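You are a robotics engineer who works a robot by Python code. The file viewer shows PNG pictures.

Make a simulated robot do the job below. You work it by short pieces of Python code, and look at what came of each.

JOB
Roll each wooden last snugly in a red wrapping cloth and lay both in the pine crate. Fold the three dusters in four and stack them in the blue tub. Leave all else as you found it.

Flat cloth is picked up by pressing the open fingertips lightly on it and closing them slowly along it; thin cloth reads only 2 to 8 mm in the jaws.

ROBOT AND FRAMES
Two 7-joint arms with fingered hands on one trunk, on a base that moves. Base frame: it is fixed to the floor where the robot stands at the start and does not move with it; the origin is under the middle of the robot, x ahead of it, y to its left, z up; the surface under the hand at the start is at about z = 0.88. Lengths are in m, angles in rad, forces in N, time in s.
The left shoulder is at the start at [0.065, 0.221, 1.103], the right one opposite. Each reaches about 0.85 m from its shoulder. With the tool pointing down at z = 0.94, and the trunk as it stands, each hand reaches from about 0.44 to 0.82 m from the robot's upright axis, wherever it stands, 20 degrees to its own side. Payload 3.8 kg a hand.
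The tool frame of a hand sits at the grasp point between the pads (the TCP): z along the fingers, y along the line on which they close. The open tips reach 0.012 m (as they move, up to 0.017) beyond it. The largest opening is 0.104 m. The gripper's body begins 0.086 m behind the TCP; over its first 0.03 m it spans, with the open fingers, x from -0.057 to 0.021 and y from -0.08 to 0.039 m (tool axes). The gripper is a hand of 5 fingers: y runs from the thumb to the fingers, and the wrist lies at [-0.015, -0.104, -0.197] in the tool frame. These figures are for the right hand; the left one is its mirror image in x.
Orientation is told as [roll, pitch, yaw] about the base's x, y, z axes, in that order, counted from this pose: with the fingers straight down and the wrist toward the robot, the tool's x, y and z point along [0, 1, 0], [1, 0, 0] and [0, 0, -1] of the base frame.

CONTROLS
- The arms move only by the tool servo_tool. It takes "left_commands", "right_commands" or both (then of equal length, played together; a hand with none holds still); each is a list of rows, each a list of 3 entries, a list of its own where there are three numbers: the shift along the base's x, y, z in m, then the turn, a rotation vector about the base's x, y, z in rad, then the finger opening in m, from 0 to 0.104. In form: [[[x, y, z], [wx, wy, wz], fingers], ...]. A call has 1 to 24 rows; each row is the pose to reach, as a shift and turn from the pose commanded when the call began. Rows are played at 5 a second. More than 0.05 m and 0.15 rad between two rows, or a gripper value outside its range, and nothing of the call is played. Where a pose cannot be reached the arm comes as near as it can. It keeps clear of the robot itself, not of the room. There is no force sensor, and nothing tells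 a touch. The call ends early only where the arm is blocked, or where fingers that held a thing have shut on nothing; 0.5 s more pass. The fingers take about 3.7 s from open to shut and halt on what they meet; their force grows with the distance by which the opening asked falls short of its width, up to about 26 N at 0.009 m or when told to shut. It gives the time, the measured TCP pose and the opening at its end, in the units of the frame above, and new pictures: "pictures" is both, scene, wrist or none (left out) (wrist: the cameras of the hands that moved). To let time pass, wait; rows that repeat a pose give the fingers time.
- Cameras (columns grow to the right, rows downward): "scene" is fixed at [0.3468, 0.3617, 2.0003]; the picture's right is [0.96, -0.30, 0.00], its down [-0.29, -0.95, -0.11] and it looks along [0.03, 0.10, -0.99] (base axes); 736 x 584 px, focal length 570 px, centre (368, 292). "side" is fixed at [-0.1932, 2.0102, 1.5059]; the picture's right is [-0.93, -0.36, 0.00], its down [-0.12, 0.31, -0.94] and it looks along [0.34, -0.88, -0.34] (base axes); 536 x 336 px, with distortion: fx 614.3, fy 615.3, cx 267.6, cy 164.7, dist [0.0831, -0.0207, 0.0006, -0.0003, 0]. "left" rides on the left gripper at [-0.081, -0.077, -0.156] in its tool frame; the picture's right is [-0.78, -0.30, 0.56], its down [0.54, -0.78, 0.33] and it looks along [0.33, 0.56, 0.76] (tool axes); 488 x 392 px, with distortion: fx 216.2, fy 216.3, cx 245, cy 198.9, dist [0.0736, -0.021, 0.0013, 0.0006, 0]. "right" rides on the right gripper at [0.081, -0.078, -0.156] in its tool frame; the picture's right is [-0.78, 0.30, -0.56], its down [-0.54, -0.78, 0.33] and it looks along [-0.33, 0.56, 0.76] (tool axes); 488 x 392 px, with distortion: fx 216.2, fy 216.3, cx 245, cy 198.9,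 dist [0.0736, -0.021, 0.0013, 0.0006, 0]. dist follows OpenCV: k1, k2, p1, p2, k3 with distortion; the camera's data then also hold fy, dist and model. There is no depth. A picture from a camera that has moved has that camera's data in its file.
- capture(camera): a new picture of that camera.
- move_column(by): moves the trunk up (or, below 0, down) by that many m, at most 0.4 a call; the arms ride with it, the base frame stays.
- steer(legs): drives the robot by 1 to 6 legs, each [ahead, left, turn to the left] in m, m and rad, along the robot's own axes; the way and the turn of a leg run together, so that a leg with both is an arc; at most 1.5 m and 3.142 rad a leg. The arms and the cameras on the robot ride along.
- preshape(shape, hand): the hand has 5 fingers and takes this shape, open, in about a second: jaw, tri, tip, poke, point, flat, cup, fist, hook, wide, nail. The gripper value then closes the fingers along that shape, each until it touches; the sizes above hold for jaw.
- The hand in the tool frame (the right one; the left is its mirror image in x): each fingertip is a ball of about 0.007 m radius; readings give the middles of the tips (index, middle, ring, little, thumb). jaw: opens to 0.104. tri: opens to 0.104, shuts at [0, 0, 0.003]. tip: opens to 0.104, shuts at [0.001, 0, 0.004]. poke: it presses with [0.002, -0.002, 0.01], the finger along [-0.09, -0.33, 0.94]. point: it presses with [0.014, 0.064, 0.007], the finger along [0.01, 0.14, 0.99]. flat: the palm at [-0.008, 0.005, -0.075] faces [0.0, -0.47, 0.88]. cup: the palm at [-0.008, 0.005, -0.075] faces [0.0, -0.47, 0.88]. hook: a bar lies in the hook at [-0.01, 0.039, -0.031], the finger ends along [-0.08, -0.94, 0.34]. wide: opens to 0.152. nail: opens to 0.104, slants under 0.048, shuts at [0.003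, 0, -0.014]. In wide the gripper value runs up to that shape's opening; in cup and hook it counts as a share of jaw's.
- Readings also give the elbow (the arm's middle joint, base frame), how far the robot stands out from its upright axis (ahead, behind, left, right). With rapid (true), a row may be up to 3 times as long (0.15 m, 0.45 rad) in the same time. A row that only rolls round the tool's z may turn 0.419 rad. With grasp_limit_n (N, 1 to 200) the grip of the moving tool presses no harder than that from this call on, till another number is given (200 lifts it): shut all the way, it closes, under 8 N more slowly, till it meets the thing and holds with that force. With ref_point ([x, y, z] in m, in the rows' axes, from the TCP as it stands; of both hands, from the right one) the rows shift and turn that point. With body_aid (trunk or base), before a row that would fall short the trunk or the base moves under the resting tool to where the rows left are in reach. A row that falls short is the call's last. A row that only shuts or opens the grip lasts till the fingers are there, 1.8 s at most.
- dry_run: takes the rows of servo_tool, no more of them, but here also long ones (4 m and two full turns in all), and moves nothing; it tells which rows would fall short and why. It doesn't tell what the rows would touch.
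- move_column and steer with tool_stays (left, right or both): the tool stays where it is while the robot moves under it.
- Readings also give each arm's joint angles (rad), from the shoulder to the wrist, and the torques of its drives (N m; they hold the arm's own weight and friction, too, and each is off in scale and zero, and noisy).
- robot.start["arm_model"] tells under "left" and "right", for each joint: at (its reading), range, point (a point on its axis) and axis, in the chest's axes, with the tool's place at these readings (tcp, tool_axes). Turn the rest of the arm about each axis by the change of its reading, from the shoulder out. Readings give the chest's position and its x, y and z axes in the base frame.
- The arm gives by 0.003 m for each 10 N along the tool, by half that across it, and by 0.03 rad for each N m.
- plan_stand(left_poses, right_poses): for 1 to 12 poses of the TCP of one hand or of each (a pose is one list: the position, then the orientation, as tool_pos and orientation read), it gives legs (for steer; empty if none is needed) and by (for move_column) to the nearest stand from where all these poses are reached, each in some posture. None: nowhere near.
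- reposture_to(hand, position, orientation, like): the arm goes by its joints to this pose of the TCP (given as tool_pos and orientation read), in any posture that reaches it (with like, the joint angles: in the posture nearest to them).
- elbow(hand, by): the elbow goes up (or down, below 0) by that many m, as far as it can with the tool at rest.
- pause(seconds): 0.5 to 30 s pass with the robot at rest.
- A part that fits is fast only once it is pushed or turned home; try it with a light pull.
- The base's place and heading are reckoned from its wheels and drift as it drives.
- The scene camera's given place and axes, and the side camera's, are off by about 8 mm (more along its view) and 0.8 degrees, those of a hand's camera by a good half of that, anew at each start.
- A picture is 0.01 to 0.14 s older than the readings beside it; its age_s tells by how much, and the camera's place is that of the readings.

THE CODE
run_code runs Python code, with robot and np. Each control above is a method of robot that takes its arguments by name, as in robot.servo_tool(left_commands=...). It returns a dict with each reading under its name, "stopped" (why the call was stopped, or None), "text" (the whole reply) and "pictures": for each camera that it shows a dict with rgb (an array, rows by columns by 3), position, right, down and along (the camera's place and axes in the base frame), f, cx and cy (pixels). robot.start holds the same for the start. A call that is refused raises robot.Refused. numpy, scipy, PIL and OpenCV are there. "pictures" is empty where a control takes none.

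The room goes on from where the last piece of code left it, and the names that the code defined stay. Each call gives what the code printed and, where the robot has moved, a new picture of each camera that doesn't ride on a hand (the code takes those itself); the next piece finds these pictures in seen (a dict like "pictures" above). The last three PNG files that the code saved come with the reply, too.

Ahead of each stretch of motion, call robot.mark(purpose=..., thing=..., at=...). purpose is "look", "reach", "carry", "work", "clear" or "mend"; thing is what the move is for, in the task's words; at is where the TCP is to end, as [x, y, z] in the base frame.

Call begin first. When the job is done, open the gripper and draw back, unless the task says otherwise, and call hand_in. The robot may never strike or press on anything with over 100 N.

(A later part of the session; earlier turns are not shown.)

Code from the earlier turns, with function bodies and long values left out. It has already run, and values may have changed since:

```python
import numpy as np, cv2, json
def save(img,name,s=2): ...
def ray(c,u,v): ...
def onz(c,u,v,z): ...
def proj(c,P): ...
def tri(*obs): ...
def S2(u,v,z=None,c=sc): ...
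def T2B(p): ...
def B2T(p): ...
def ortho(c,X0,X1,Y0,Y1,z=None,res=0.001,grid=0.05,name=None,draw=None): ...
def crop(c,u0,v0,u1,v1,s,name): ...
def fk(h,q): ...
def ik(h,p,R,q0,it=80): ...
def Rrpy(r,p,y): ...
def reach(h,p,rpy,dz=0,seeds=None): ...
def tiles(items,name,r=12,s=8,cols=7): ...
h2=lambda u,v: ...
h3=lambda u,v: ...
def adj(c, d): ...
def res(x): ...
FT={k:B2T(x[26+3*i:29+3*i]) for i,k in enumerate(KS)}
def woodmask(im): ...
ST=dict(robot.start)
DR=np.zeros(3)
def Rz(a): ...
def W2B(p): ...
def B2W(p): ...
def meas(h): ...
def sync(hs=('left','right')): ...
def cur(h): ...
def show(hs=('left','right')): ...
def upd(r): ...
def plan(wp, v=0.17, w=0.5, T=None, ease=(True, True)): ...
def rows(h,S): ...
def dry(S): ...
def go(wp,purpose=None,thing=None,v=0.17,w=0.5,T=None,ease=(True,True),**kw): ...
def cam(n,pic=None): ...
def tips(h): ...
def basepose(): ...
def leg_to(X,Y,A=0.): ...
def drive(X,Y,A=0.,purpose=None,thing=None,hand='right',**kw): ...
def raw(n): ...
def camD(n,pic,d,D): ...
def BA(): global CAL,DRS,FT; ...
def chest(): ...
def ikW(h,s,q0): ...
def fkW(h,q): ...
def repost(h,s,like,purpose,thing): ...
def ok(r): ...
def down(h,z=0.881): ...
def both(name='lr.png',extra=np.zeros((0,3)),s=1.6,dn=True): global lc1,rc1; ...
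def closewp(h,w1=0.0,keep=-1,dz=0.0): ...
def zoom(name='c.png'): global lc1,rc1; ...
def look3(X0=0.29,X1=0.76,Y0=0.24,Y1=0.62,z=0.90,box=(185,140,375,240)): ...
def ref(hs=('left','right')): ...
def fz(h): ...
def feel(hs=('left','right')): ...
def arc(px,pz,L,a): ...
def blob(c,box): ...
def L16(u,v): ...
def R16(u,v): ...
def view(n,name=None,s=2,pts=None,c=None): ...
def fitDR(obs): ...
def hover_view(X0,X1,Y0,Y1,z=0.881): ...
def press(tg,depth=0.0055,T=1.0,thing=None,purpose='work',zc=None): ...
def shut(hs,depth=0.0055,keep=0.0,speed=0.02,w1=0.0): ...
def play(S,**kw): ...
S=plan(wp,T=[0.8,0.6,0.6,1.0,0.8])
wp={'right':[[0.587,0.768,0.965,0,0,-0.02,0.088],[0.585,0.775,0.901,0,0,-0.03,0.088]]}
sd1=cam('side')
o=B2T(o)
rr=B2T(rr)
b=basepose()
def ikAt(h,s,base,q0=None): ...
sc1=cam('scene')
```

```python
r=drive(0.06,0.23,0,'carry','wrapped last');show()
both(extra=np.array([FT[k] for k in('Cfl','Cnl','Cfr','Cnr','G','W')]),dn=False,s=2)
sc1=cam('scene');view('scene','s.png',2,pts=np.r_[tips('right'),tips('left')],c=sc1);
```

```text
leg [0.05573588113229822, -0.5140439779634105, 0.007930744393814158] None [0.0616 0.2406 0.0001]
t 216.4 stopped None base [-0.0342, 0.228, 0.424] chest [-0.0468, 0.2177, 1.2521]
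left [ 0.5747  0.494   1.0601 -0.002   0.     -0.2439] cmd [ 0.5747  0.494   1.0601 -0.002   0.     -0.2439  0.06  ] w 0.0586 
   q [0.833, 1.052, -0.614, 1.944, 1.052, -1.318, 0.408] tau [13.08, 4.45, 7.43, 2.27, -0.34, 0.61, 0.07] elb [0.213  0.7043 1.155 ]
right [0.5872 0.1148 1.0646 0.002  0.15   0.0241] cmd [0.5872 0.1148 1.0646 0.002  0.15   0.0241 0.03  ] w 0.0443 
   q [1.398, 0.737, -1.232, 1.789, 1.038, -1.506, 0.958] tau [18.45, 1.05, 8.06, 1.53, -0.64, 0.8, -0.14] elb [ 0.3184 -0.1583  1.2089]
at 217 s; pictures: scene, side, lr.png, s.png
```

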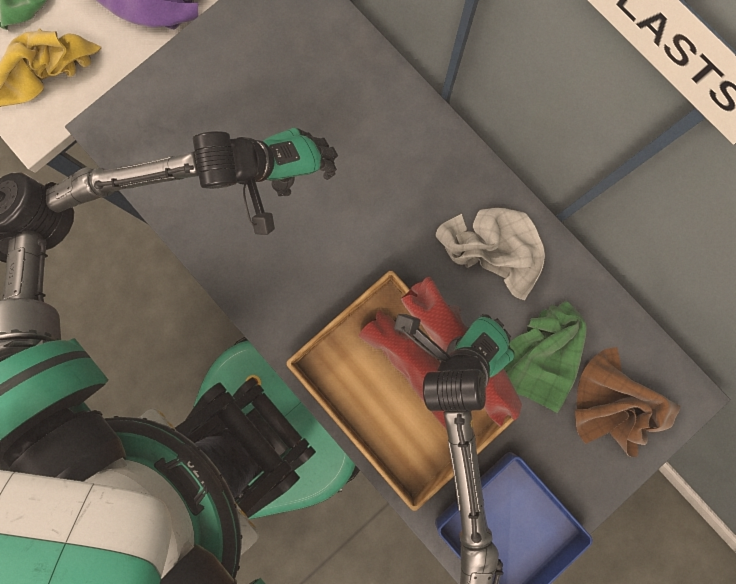

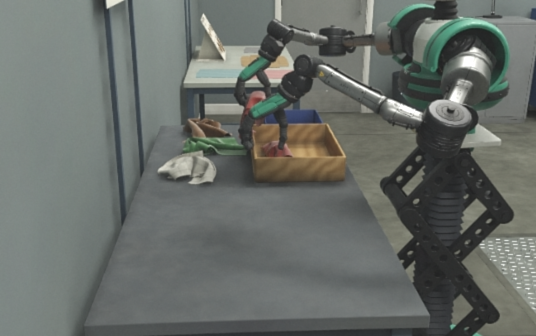

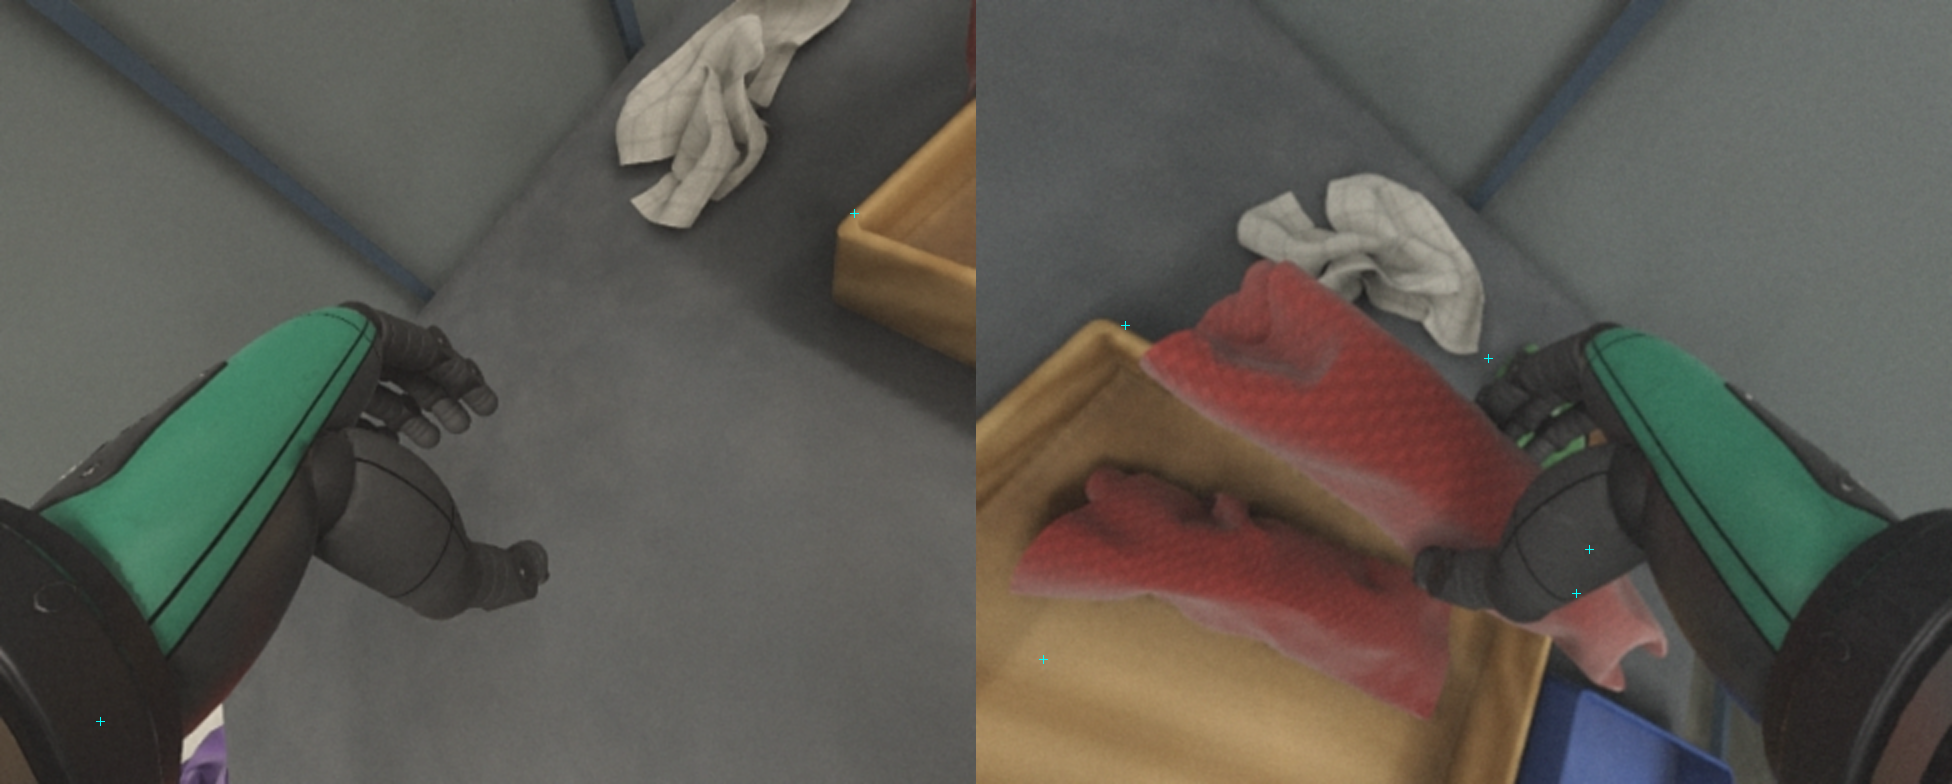

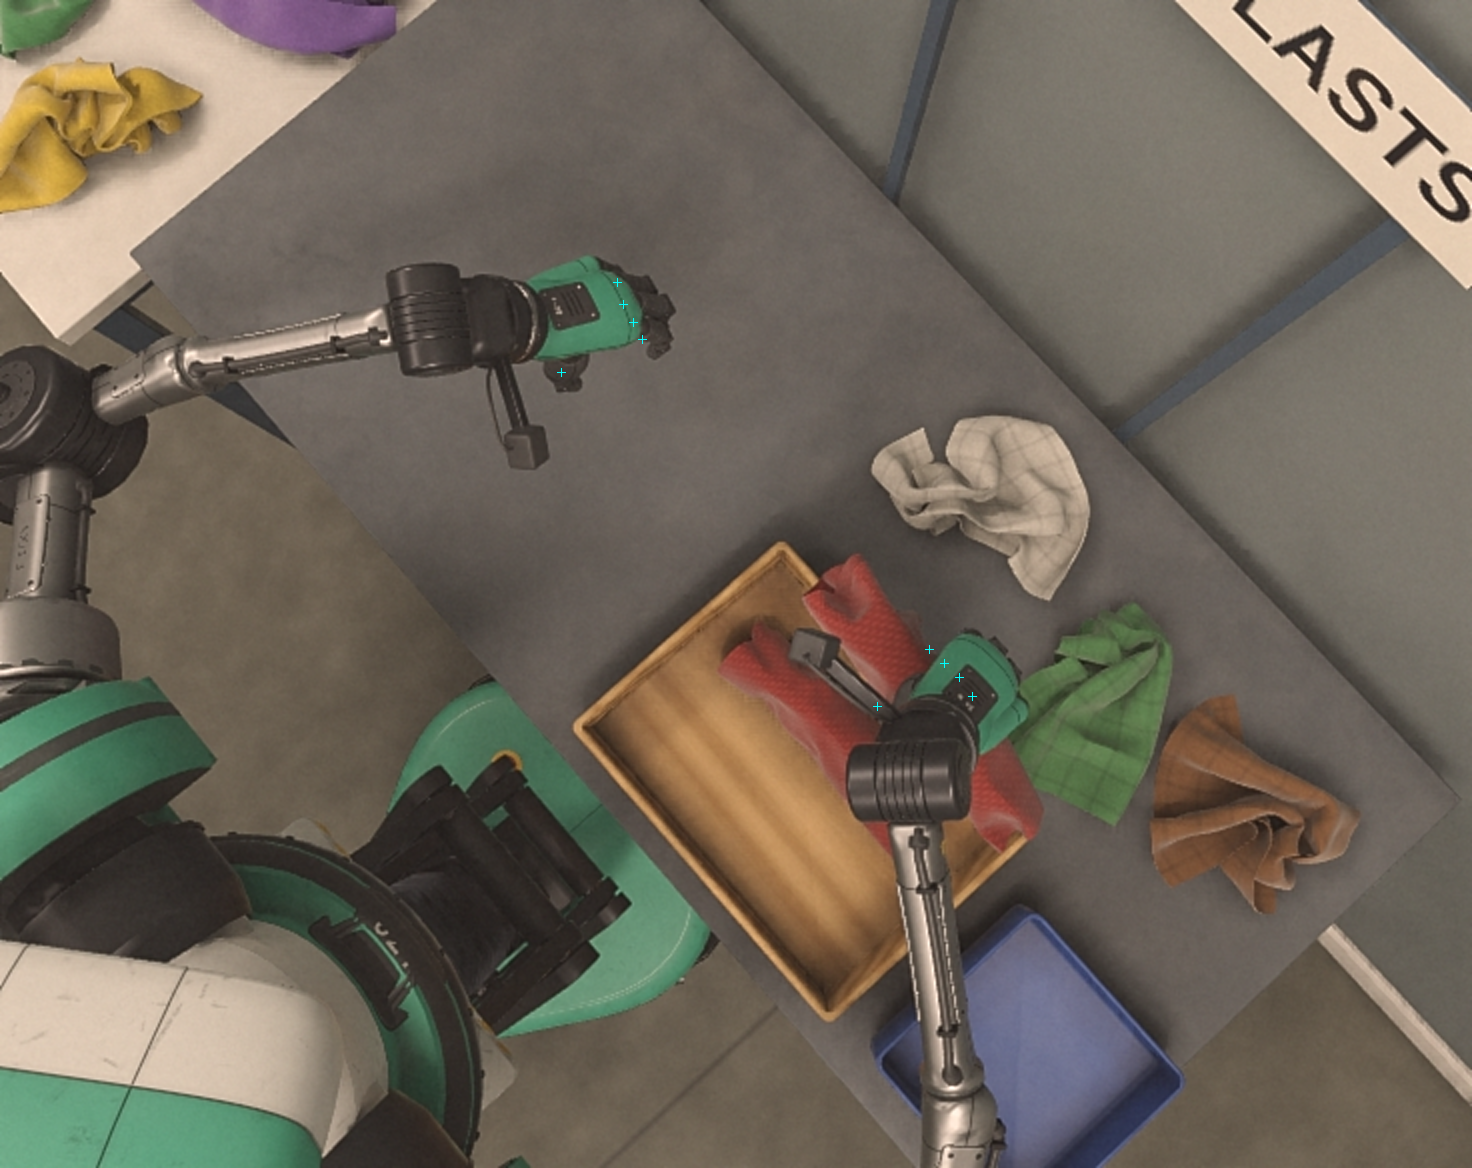

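```python
pl,pr=raw('left'),raw('right')
print(fitDR([('left',pl,h2(837,229),FT['Cfl']),('right',pr,h2(126,316),FT['Cfl']),('right',pr,h2(502,353),FT['W'])]))
print(DR)
show()
both('b.png',FT if False else [],2) if False else None
import inspect
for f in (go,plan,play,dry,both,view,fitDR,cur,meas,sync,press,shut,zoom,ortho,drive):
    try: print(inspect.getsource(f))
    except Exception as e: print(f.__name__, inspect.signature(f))
```

```text
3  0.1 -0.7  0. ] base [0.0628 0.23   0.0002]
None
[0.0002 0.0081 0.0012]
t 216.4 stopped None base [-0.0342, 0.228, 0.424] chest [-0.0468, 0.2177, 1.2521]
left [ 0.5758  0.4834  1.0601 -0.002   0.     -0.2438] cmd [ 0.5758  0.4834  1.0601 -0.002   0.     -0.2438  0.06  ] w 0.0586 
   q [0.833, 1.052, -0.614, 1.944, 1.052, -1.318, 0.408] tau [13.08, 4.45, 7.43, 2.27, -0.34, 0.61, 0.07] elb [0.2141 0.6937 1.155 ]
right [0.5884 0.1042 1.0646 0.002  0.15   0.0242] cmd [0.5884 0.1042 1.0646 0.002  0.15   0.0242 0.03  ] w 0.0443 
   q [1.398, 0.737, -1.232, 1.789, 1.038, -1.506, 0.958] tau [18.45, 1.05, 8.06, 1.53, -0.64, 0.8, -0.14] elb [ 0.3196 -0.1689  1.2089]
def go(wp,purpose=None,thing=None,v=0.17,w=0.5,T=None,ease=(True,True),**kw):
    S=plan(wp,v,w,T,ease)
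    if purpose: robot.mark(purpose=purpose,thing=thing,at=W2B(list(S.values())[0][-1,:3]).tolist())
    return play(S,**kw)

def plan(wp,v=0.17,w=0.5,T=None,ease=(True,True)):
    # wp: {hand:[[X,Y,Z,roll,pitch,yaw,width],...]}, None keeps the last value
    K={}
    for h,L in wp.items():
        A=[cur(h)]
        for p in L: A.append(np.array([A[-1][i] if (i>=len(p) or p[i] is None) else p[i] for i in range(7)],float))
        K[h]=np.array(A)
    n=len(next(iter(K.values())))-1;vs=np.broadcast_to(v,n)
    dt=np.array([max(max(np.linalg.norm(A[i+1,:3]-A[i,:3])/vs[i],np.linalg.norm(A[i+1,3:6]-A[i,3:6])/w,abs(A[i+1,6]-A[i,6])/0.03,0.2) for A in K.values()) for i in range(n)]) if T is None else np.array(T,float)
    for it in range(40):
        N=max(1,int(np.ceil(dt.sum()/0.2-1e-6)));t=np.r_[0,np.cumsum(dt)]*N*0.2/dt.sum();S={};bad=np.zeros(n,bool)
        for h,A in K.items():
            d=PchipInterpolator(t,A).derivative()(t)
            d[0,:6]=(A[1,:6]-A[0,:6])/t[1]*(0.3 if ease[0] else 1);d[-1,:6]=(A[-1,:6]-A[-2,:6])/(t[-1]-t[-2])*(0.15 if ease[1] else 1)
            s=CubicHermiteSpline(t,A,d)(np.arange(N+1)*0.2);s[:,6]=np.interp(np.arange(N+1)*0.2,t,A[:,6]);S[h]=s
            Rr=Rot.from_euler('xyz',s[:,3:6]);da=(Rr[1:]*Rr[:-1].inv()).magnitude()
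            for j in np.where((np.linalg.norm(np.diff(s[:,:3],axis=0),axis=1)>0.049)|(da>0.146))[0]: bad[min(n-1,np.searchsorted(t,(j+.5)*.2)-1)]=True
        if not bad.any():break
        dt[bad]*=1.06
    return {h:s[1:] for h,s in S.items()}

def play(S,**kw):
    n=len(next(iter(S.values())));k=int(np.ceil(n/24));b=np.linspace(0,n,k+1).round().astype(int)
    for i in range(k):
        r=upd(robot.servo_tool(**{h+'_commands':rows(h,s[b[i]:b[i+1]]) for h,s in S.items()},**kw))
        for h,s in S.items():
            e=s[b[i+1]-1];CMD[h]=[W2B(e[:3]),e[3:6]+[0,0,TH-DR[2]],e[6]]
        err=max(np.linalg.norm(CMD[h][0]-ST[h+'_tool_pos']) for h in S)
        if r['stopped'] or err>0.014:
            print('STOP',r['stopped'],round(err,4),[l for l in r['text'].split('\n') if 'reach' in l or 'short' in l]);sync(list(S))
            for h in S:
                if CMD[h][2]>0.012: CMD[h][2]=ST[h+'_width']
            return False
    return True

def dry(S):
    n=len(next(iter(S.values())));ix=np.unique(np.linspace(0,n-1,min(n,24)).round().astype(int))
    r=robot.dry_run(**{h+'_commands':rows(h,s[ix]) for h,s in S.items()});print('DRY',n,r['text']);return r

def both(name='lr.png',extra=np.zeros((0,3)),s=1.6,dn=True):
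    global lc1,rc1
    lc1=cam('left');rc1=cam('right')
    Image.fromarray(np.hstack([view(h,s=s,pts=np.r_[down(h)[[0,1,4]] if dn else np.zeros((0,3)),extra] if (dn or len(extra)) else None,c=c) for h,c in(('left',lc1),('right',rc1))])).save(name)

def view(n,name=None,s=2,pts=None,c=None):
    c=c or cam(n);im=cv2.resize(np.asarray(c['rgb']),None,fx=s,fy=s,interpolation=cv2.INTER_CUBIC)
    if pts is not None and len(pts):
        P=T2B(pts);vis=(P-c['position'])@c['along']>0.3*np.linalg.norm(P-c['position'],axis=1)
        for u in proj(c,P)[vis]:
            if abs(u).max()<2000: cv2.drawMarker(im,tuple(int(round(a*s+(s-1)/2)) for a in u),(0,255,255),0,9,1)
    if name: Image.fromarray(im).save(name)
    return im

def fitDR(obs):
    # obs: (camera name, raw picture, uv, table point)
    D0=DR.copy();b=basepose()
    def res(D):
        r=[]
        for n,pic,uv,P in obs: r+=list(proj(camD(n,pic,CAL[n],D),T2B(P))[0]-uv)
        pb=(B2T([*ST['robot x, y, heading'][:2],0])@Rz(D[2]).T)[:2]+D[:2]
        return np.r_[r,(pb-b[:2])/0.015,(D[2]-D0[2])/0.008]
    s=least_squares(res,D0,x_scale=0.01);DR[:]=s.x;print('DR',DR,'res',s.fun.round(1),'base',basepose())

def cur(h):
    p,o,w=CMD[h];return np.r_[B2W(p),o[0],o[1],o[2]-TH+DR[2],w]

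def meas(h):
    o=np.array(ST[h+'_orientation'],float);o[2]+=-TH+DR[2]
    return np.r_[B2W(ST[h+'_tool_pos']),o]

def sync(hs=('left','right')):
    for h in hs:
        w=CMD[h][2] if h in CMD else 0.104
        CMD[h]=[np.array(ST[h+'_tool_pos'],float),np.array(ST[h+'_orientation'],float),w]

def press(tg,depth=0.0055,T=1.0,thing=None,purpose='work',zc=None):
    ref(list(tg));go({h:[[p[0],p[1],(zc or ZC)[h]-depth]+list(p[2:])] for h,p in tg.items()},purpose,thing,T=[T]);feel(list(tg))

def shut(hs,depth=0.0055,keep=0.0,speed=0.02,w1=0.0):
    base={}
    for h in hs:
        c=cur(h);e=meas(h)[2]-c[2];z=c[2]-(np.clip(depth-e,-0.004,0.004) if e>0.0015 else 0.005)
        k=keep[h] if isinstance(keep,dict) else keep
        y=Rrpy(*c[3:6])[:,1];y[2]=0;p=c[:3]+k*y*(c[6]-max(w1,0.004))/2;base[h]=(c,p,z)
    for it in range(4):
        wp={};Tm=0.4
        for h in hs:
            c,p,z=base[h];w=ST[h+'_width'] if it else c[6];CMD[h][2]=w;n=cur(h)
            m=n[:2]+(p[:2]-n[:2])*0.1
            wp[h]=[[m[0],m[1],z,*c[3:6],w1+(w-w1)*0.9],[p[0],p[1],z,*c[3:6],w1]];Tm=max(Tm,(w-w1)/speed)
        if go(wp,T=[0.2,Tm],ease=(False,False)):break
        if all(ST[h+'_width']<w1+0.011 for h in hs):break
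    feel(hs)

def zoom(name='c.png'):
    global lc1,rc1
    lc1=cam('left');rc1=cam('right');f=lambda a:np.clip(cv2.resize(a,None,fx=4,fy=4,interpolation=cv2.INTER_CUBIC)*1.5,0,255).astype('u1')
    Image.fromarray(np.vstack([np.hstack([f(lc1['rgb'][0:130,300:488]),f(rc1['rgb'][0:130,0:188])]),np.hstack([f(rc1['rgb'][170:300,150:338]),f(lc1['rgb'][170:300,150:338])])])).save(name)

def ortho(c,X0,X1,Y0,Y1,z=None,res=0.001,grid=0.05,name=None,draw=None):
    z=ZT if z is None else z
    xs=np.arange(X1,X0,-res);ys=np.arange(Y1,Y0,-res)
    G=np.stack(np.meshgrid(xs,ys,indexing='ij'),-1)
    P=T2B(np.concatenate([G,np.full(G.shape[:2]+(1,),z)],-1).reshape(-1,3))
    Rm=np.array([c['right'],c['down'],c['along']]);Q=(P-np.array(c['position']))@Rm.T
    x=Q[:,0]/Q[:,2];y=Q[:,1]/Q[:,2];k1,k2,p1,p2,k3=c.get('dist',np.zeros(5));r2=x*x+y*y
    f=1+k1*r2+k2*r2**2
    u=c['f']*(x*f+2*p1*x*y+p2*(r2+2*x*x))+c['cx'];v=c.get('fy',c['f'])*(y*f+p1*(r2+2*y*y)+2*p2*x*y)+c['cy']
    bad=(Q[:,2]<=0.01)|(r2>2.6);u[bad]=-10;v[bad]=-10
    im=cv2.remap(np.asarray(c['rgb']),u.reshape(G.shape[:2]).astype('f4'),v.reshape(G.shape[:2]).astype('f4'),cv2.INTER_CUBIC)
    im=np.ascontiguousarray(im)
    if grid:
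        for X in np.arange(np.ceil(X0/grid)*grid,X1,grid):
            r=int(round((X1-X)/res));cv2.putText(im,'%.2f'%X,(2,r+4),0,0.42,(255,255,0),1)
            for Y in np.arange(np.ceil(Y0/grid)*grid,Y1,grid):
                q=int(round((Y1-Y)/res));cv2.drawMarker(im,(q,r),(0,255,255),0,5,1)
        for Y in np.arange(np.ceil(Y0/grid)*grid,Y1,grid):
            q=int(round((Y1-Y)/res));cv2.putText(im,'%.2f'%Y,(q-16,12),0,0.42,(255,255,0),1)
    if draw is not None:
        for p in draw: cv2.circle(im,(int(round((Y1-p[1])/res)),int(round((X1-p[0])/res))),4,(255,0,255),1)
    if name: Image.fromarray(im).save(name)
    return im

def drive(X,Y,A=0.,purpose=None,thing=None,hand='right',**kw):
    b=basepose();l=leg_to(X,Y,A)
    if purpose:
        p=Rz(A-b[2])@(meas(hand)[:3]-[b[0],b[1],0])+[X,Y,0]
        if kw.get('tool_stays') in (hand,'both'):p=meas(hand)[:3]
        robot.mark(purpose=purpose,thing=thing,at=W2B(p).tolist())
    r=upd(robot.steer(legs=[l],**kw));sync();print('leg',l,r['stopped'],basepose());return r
at 217 s; pictures: none, as the robot has not moved
```

```python
both('b.png',np.array(list(FT.values())),2)
sc=cam('scene');ortho(sc,0.2,0.95,-0.4,0.6,z=0.9,res=0.001,name='a.png')
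view('side','c.png',2.5)
print(FT)
```

```text
{'Bfr': array([0.7274, 0.305 , 0.8796]), 'Bfl': array([0.7282, 0.578 , 0.8797]), 'Afr': array([0.7259, 0.6368, 0.88  ]), 'Afl': array([0.7273, 0.9075, 0.8792]), 'Anl': array([0.3227, 0.915 , 0.8788]), 'Anr': array([0.3222, 0.6434, 0.8793]), 'Bnl': array([0.3245, 0.5843, 0.8789]), 'Bnr': array([0.323 , 0.3107, 0.8793]), 'Cfr': array([ 0.5988, -0.0694,  0.9521]), 'Cnr': array([ 0.3384, -0.0707,  0.952 ]), 'Cnl': array([0.3384, 0.2789, 0.9524]), 'Cfl': array([0.5975, 0.2807, 0.9514]), 'G': array([ 0.6596, -0.1322,  0.8865]), 'W': array([0.7548, 0.0696, 0.9082]), 'Tfl': array([ 0.5428, -0.1253,  0.9355])}
at 217 s; pictures: b.png, a.png, c.png
```

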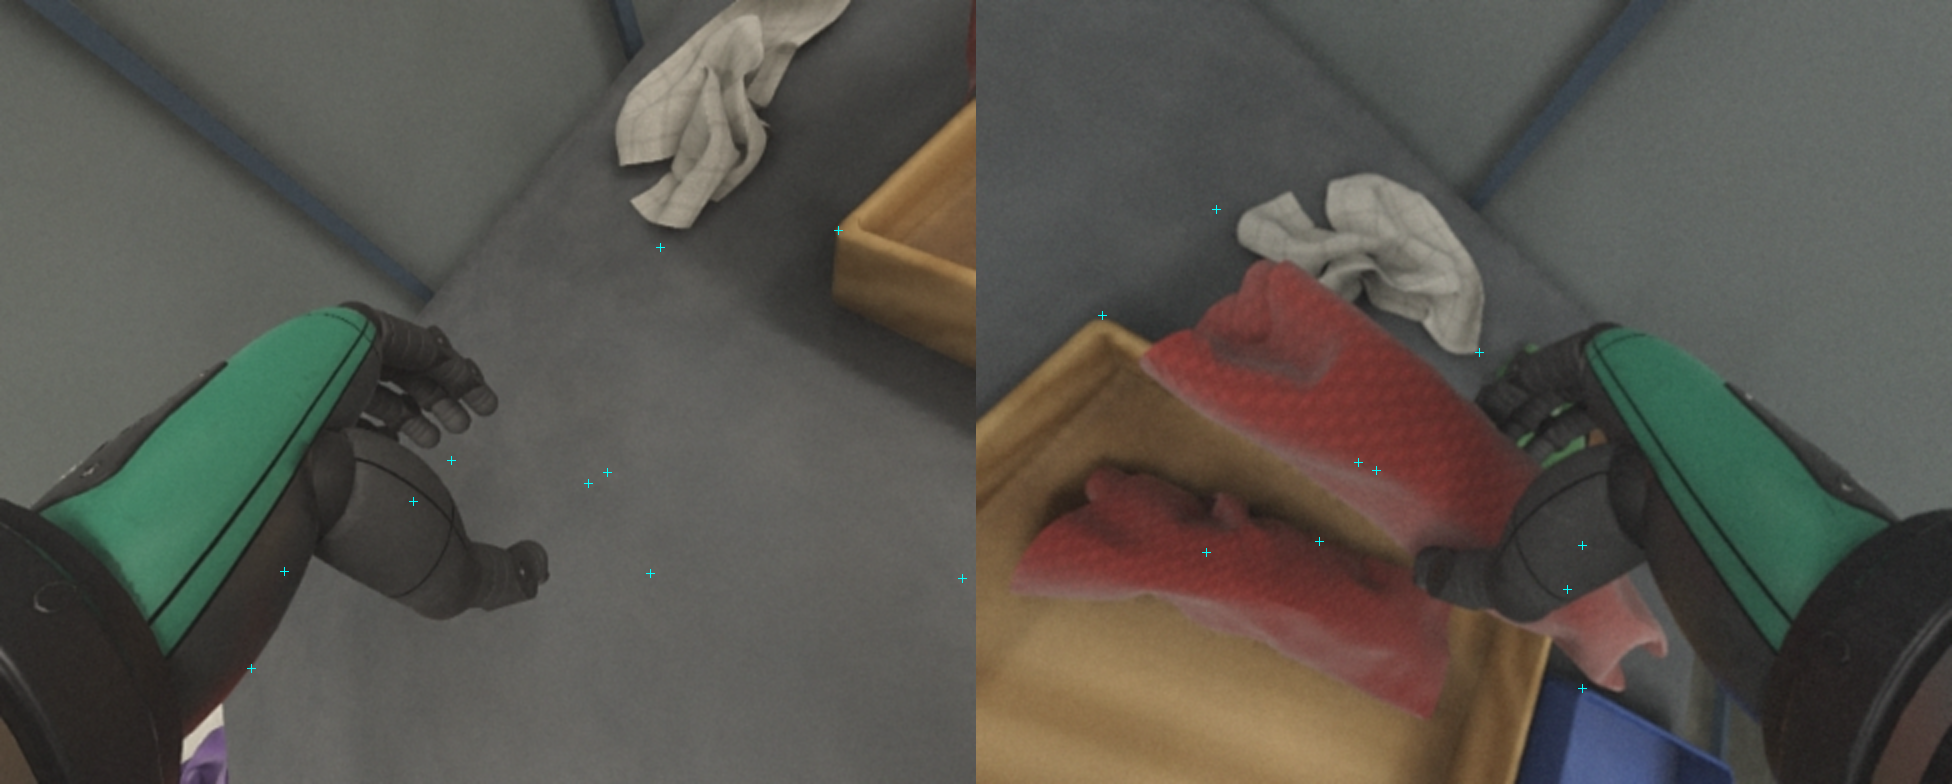

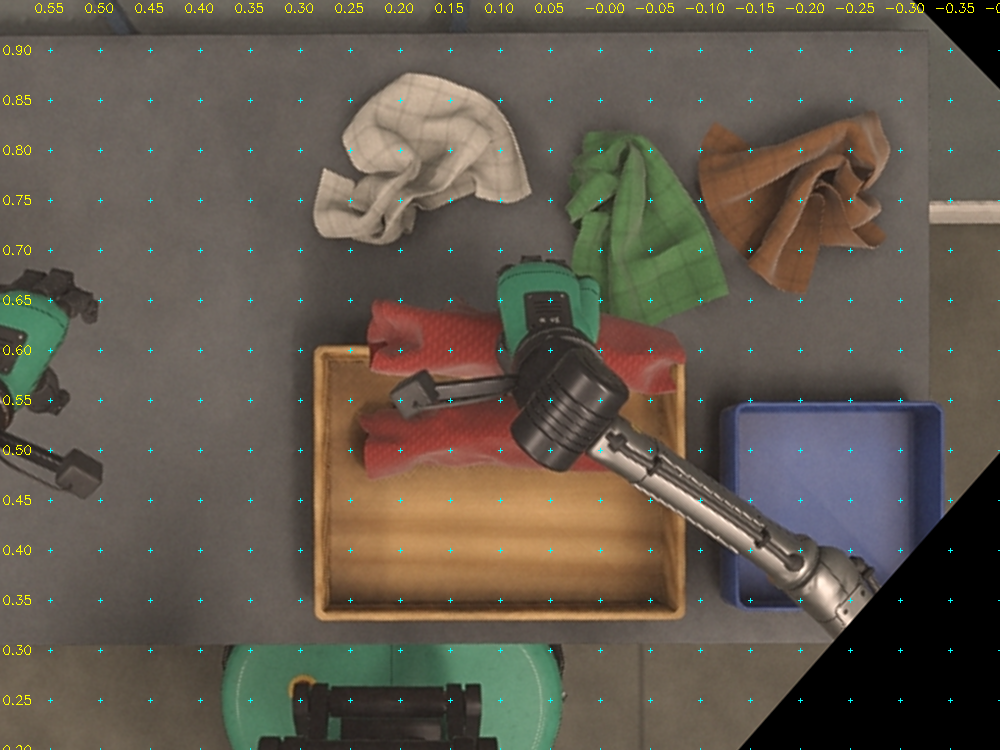

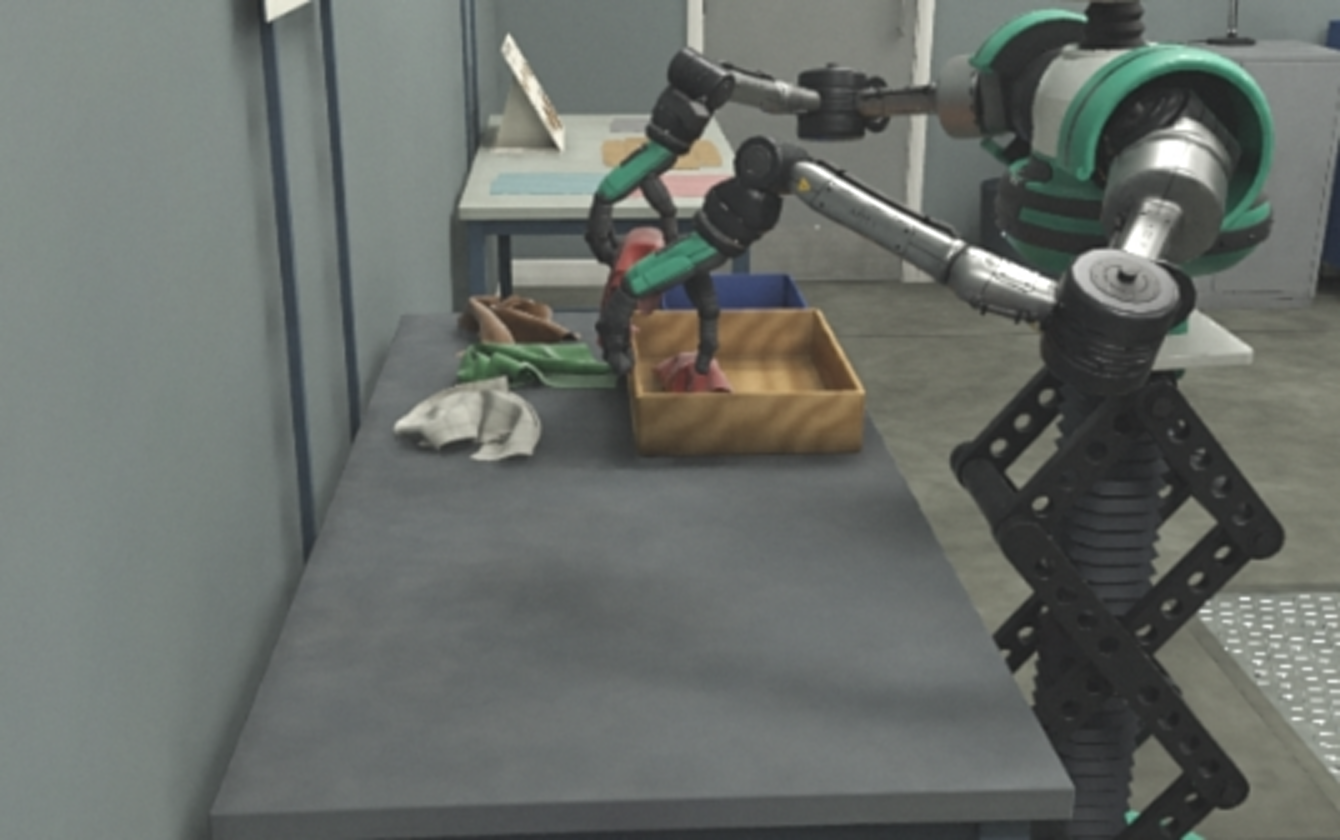

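```python
Yb=0.112;yw=0.05
wpA={'right':[[0.45,Yb,1.07,0,0.4,yw],[0.352,Yb,1.04,0,0.62,yw],[0.348,Yb,1.0,0,0.65,yw]]}
wpB={'right':wpA['right']+[[0.372,Yb,0.978,0,0.62,yw],[0.398,Yb,0.955,0,0.55,yw],[0.412,Yb,0.94,0,0.42,yw],[0.42,Yb,0.928,0,0.26,yw],[0.422,Yb,0.915,0,0.1,yw]]}
r=dry(plan(wpB,v=0.12))
```

```text
DRY 20 every row is in reach
right fingertips at the last pose, as now bent (base frame): [[0.361, 0.287, 0.909], [0.371, 0.272, 0.908], [0.379, 0.258, 0.912], [0.381, 0.241, 0.925], [0.306, 0.254, 0.916]]
at 217 s; pictures: scene, side
```

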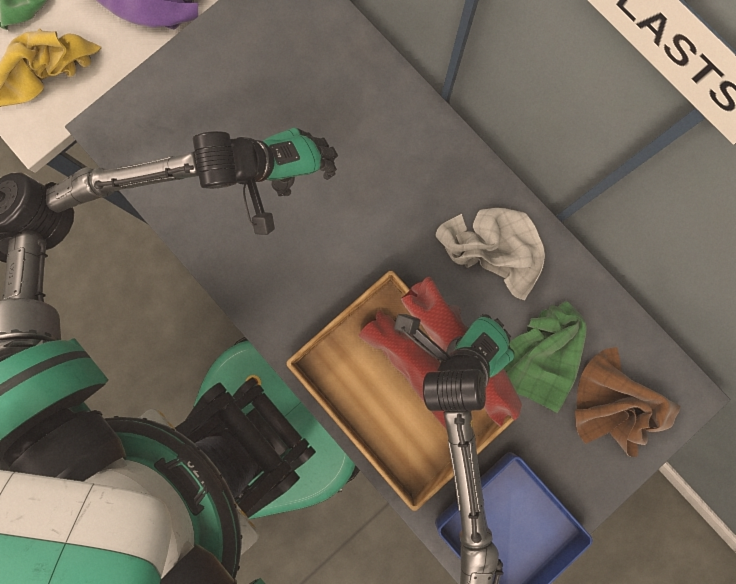

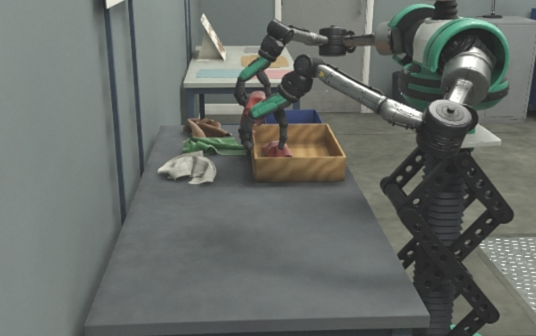

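```python
go({'right':[[0.45,Yb,1.07,0,0.4,yw],[0.358,Yb,1.045,0,0.62,yw],[0.35,Yb,1.012,0,0.65,yw]]},'carry','wrapped last',v=0.14)
show()
both('b.png',s=2,dn=False)
crop(cam('side'),230,40,400,200,6,'c.png')
sc=cam('scene');ortho(sc,0.2,0.7,-0.2,0.4,z=0.97,res=0.0007,name='a.png');
```

```text
t 219.4 stopped None base [-0.0343, 0.2282, 0.424] chest [-0.0472, 0.2187, 1.2519]
left [ 0.5757  0.4847  1.0603 -0.002   0.     -0.2438] cmd [ 0.5758  0.4834  1.0601 -0.002   0.     -0.2438  0.06  ] w 0.0586 
   q [0.833, 1.052, -0.613, 1.944, 1.054, -1.318, 0.408] tau [12.83, 5.0, 7.33, 2.16, -0.31, 0.66, 0.05] elb [0.214  0.6937 1.1541]
right [0.3489 0.1131 1.0121 0.003  0.651  0.0532] cmd [0.35  0.112 1.012 0.    0.65  0.05  0.03 ] w 0.044 
   q [1.223, 0.913, -1.23, 2.285, 1.407, -1.742, 1.271] tau [13.49, 1.66, 6.32, 2.12, -0.05, 0.29, -0.15] elb [ 0.2775 -0.2068  1.1819]
at 222 s; pictures: scene, side, b.png, c.png, a.png
```

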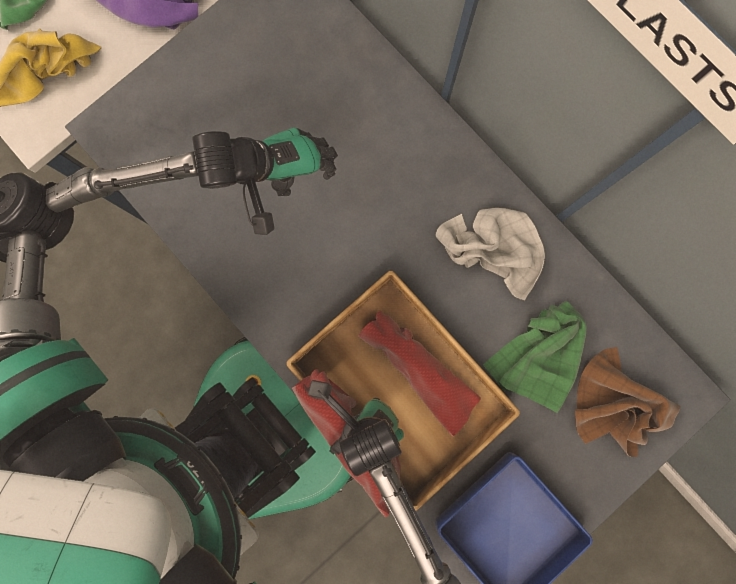

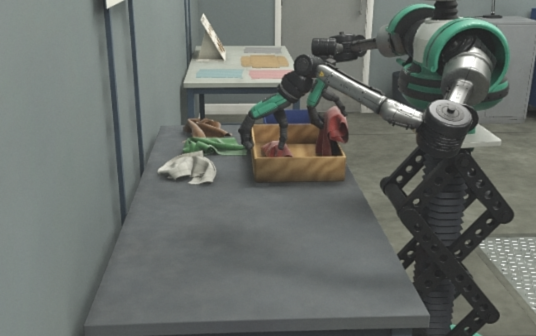

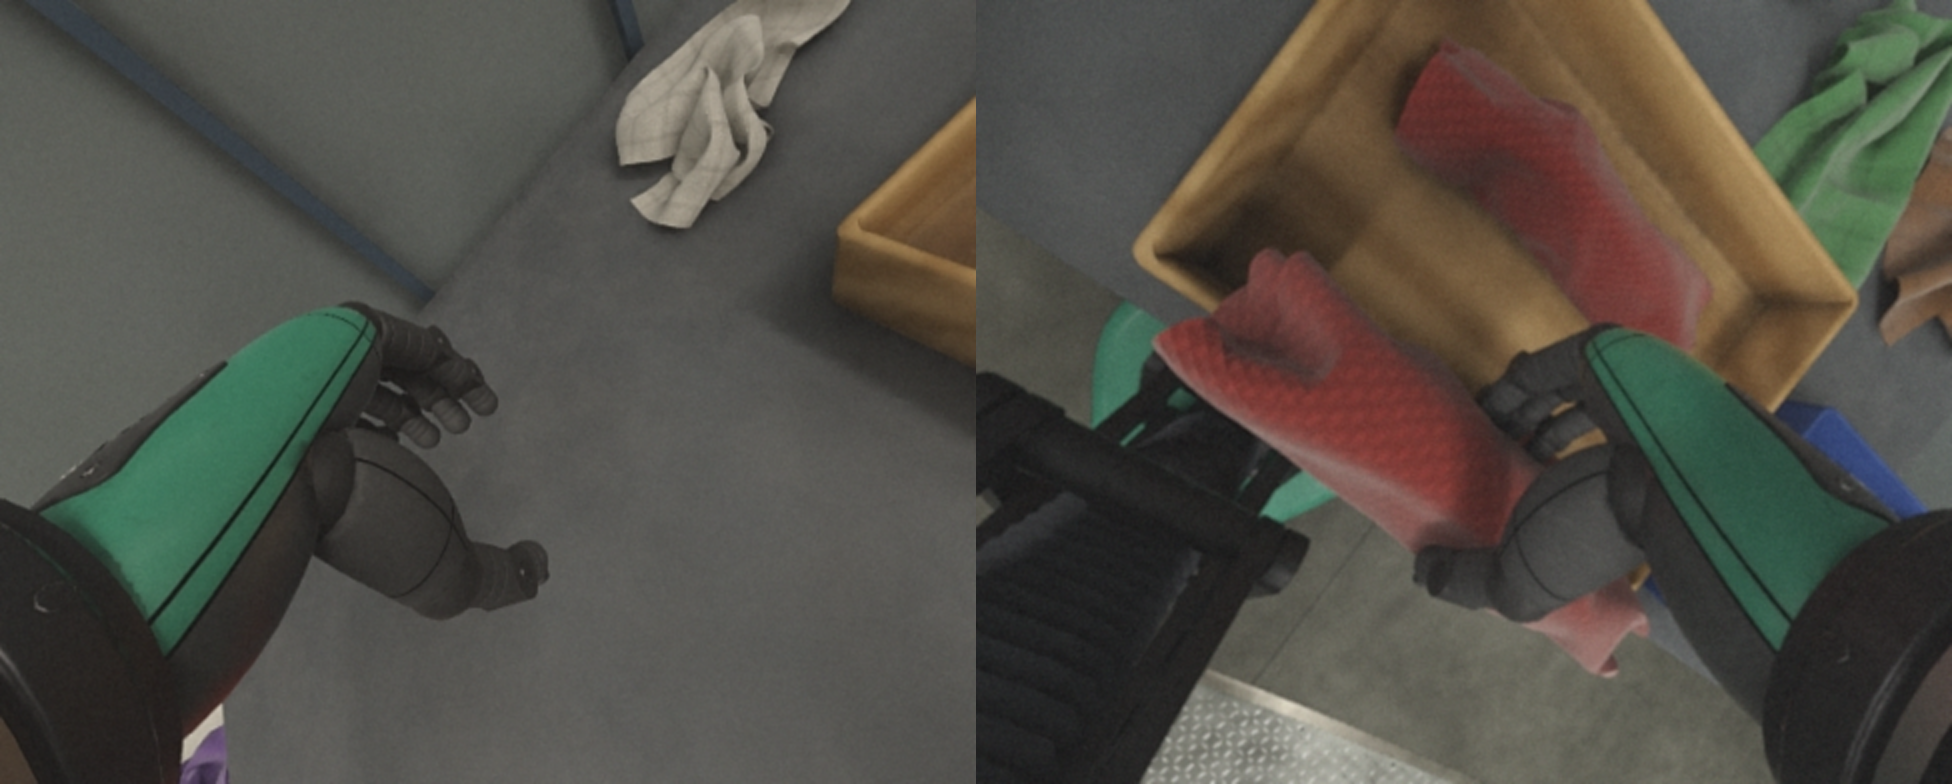

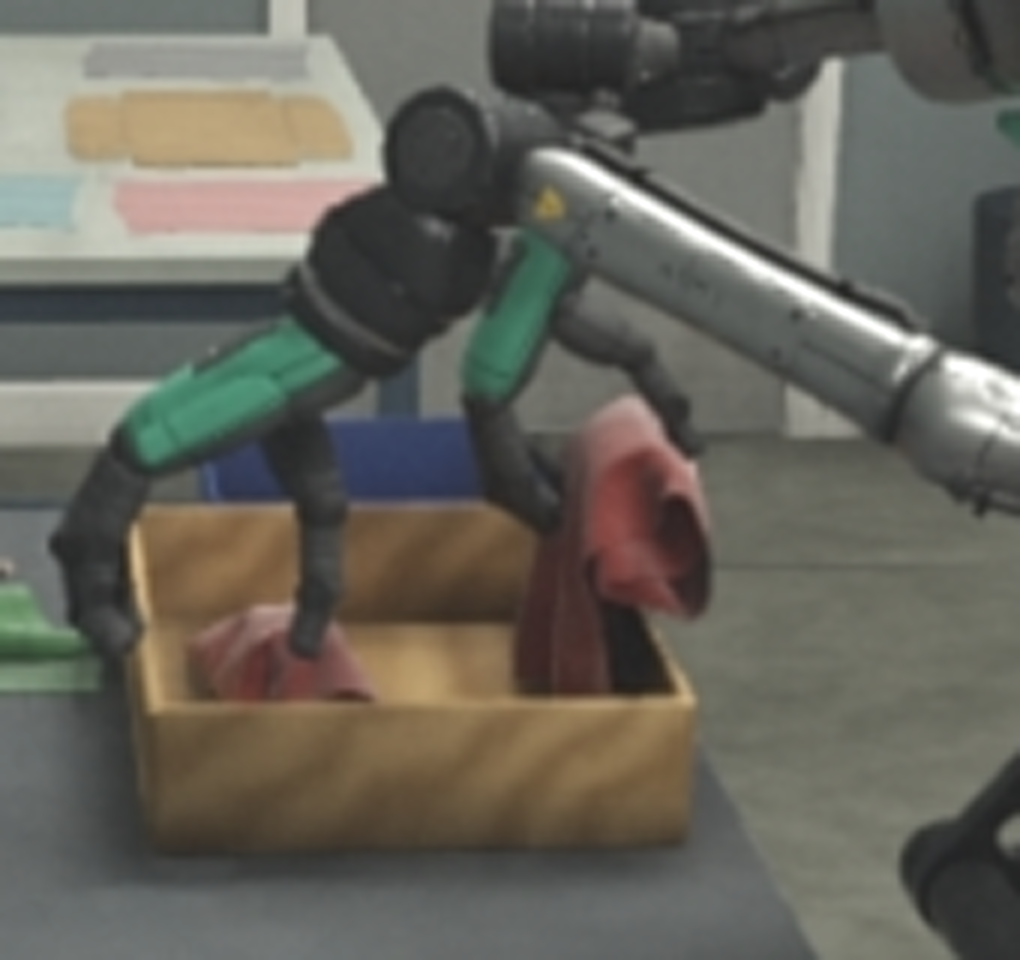

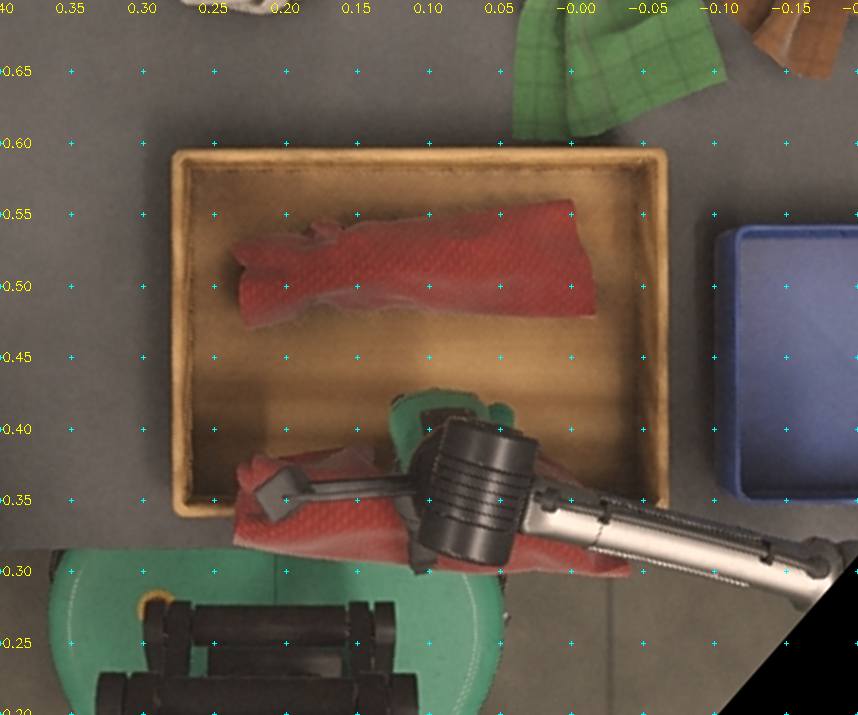

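```python
Yb=0.116
go({'right':[[0.353,Yb,0.996,0,0.65,yw],[0.385,Yb,0.98,0,0.6,yw],[0.41,Yb,0.959,0,0.5,yw],[0.423,Yb,0.941,0,0.36,yw],[0.428,Yb,0.928,0,0.22,yw],[0.428,Yb,0.916,0,0.08,yw]]},'carry','wrapped last',v=0.07,w=0.35)
show()
both('b.png',s=2,dn=False)
crop(cam('side'),230,40,400,200,6,'c.png')
sc=cam('scene');ortho(sc,0.2,0.7,-0.2,0.4,z=0.92,res=0.0007,name='a.png');
```

```text
t 224.9 stopped None base [-0.0343, 0.2282, 0.424] chest [-0.0474, 0.2189, 1.2518]
left [ 0.5756  0.485   1.0602 -0.004   0.     -0.2428] cmd [ 0.5758  0.4834  1.0601 -0.002   0.     -0.2438  0.06  ] w 0.0586 
   q [0.833, 1.052, -0.613, 1.944, 1.054, -1.318, 0.408] tau [12.71, 4.82, 7.44, 2.42, -0.28, 0.63, 0.09] elb [0.214  0.6937 1.1541]
right [0.4267 0.1175 0.9171 0.     0.077  0.0492] cmd [0.428 0.116 0.916 0.    0.08  0.05  0.03 ] w 0.0432 
   q [1.04, 0.972, -1.464, 2.347, 0.518, -1.403, 1.382] tau [11.82, 2.4, 5.98, 3.85, -0.71, 0.4, -0.1] elb [ 0.2483 -0.218   1.1491]
at 225 s; pictures: scene, side, b.png, c.png, a.png
```

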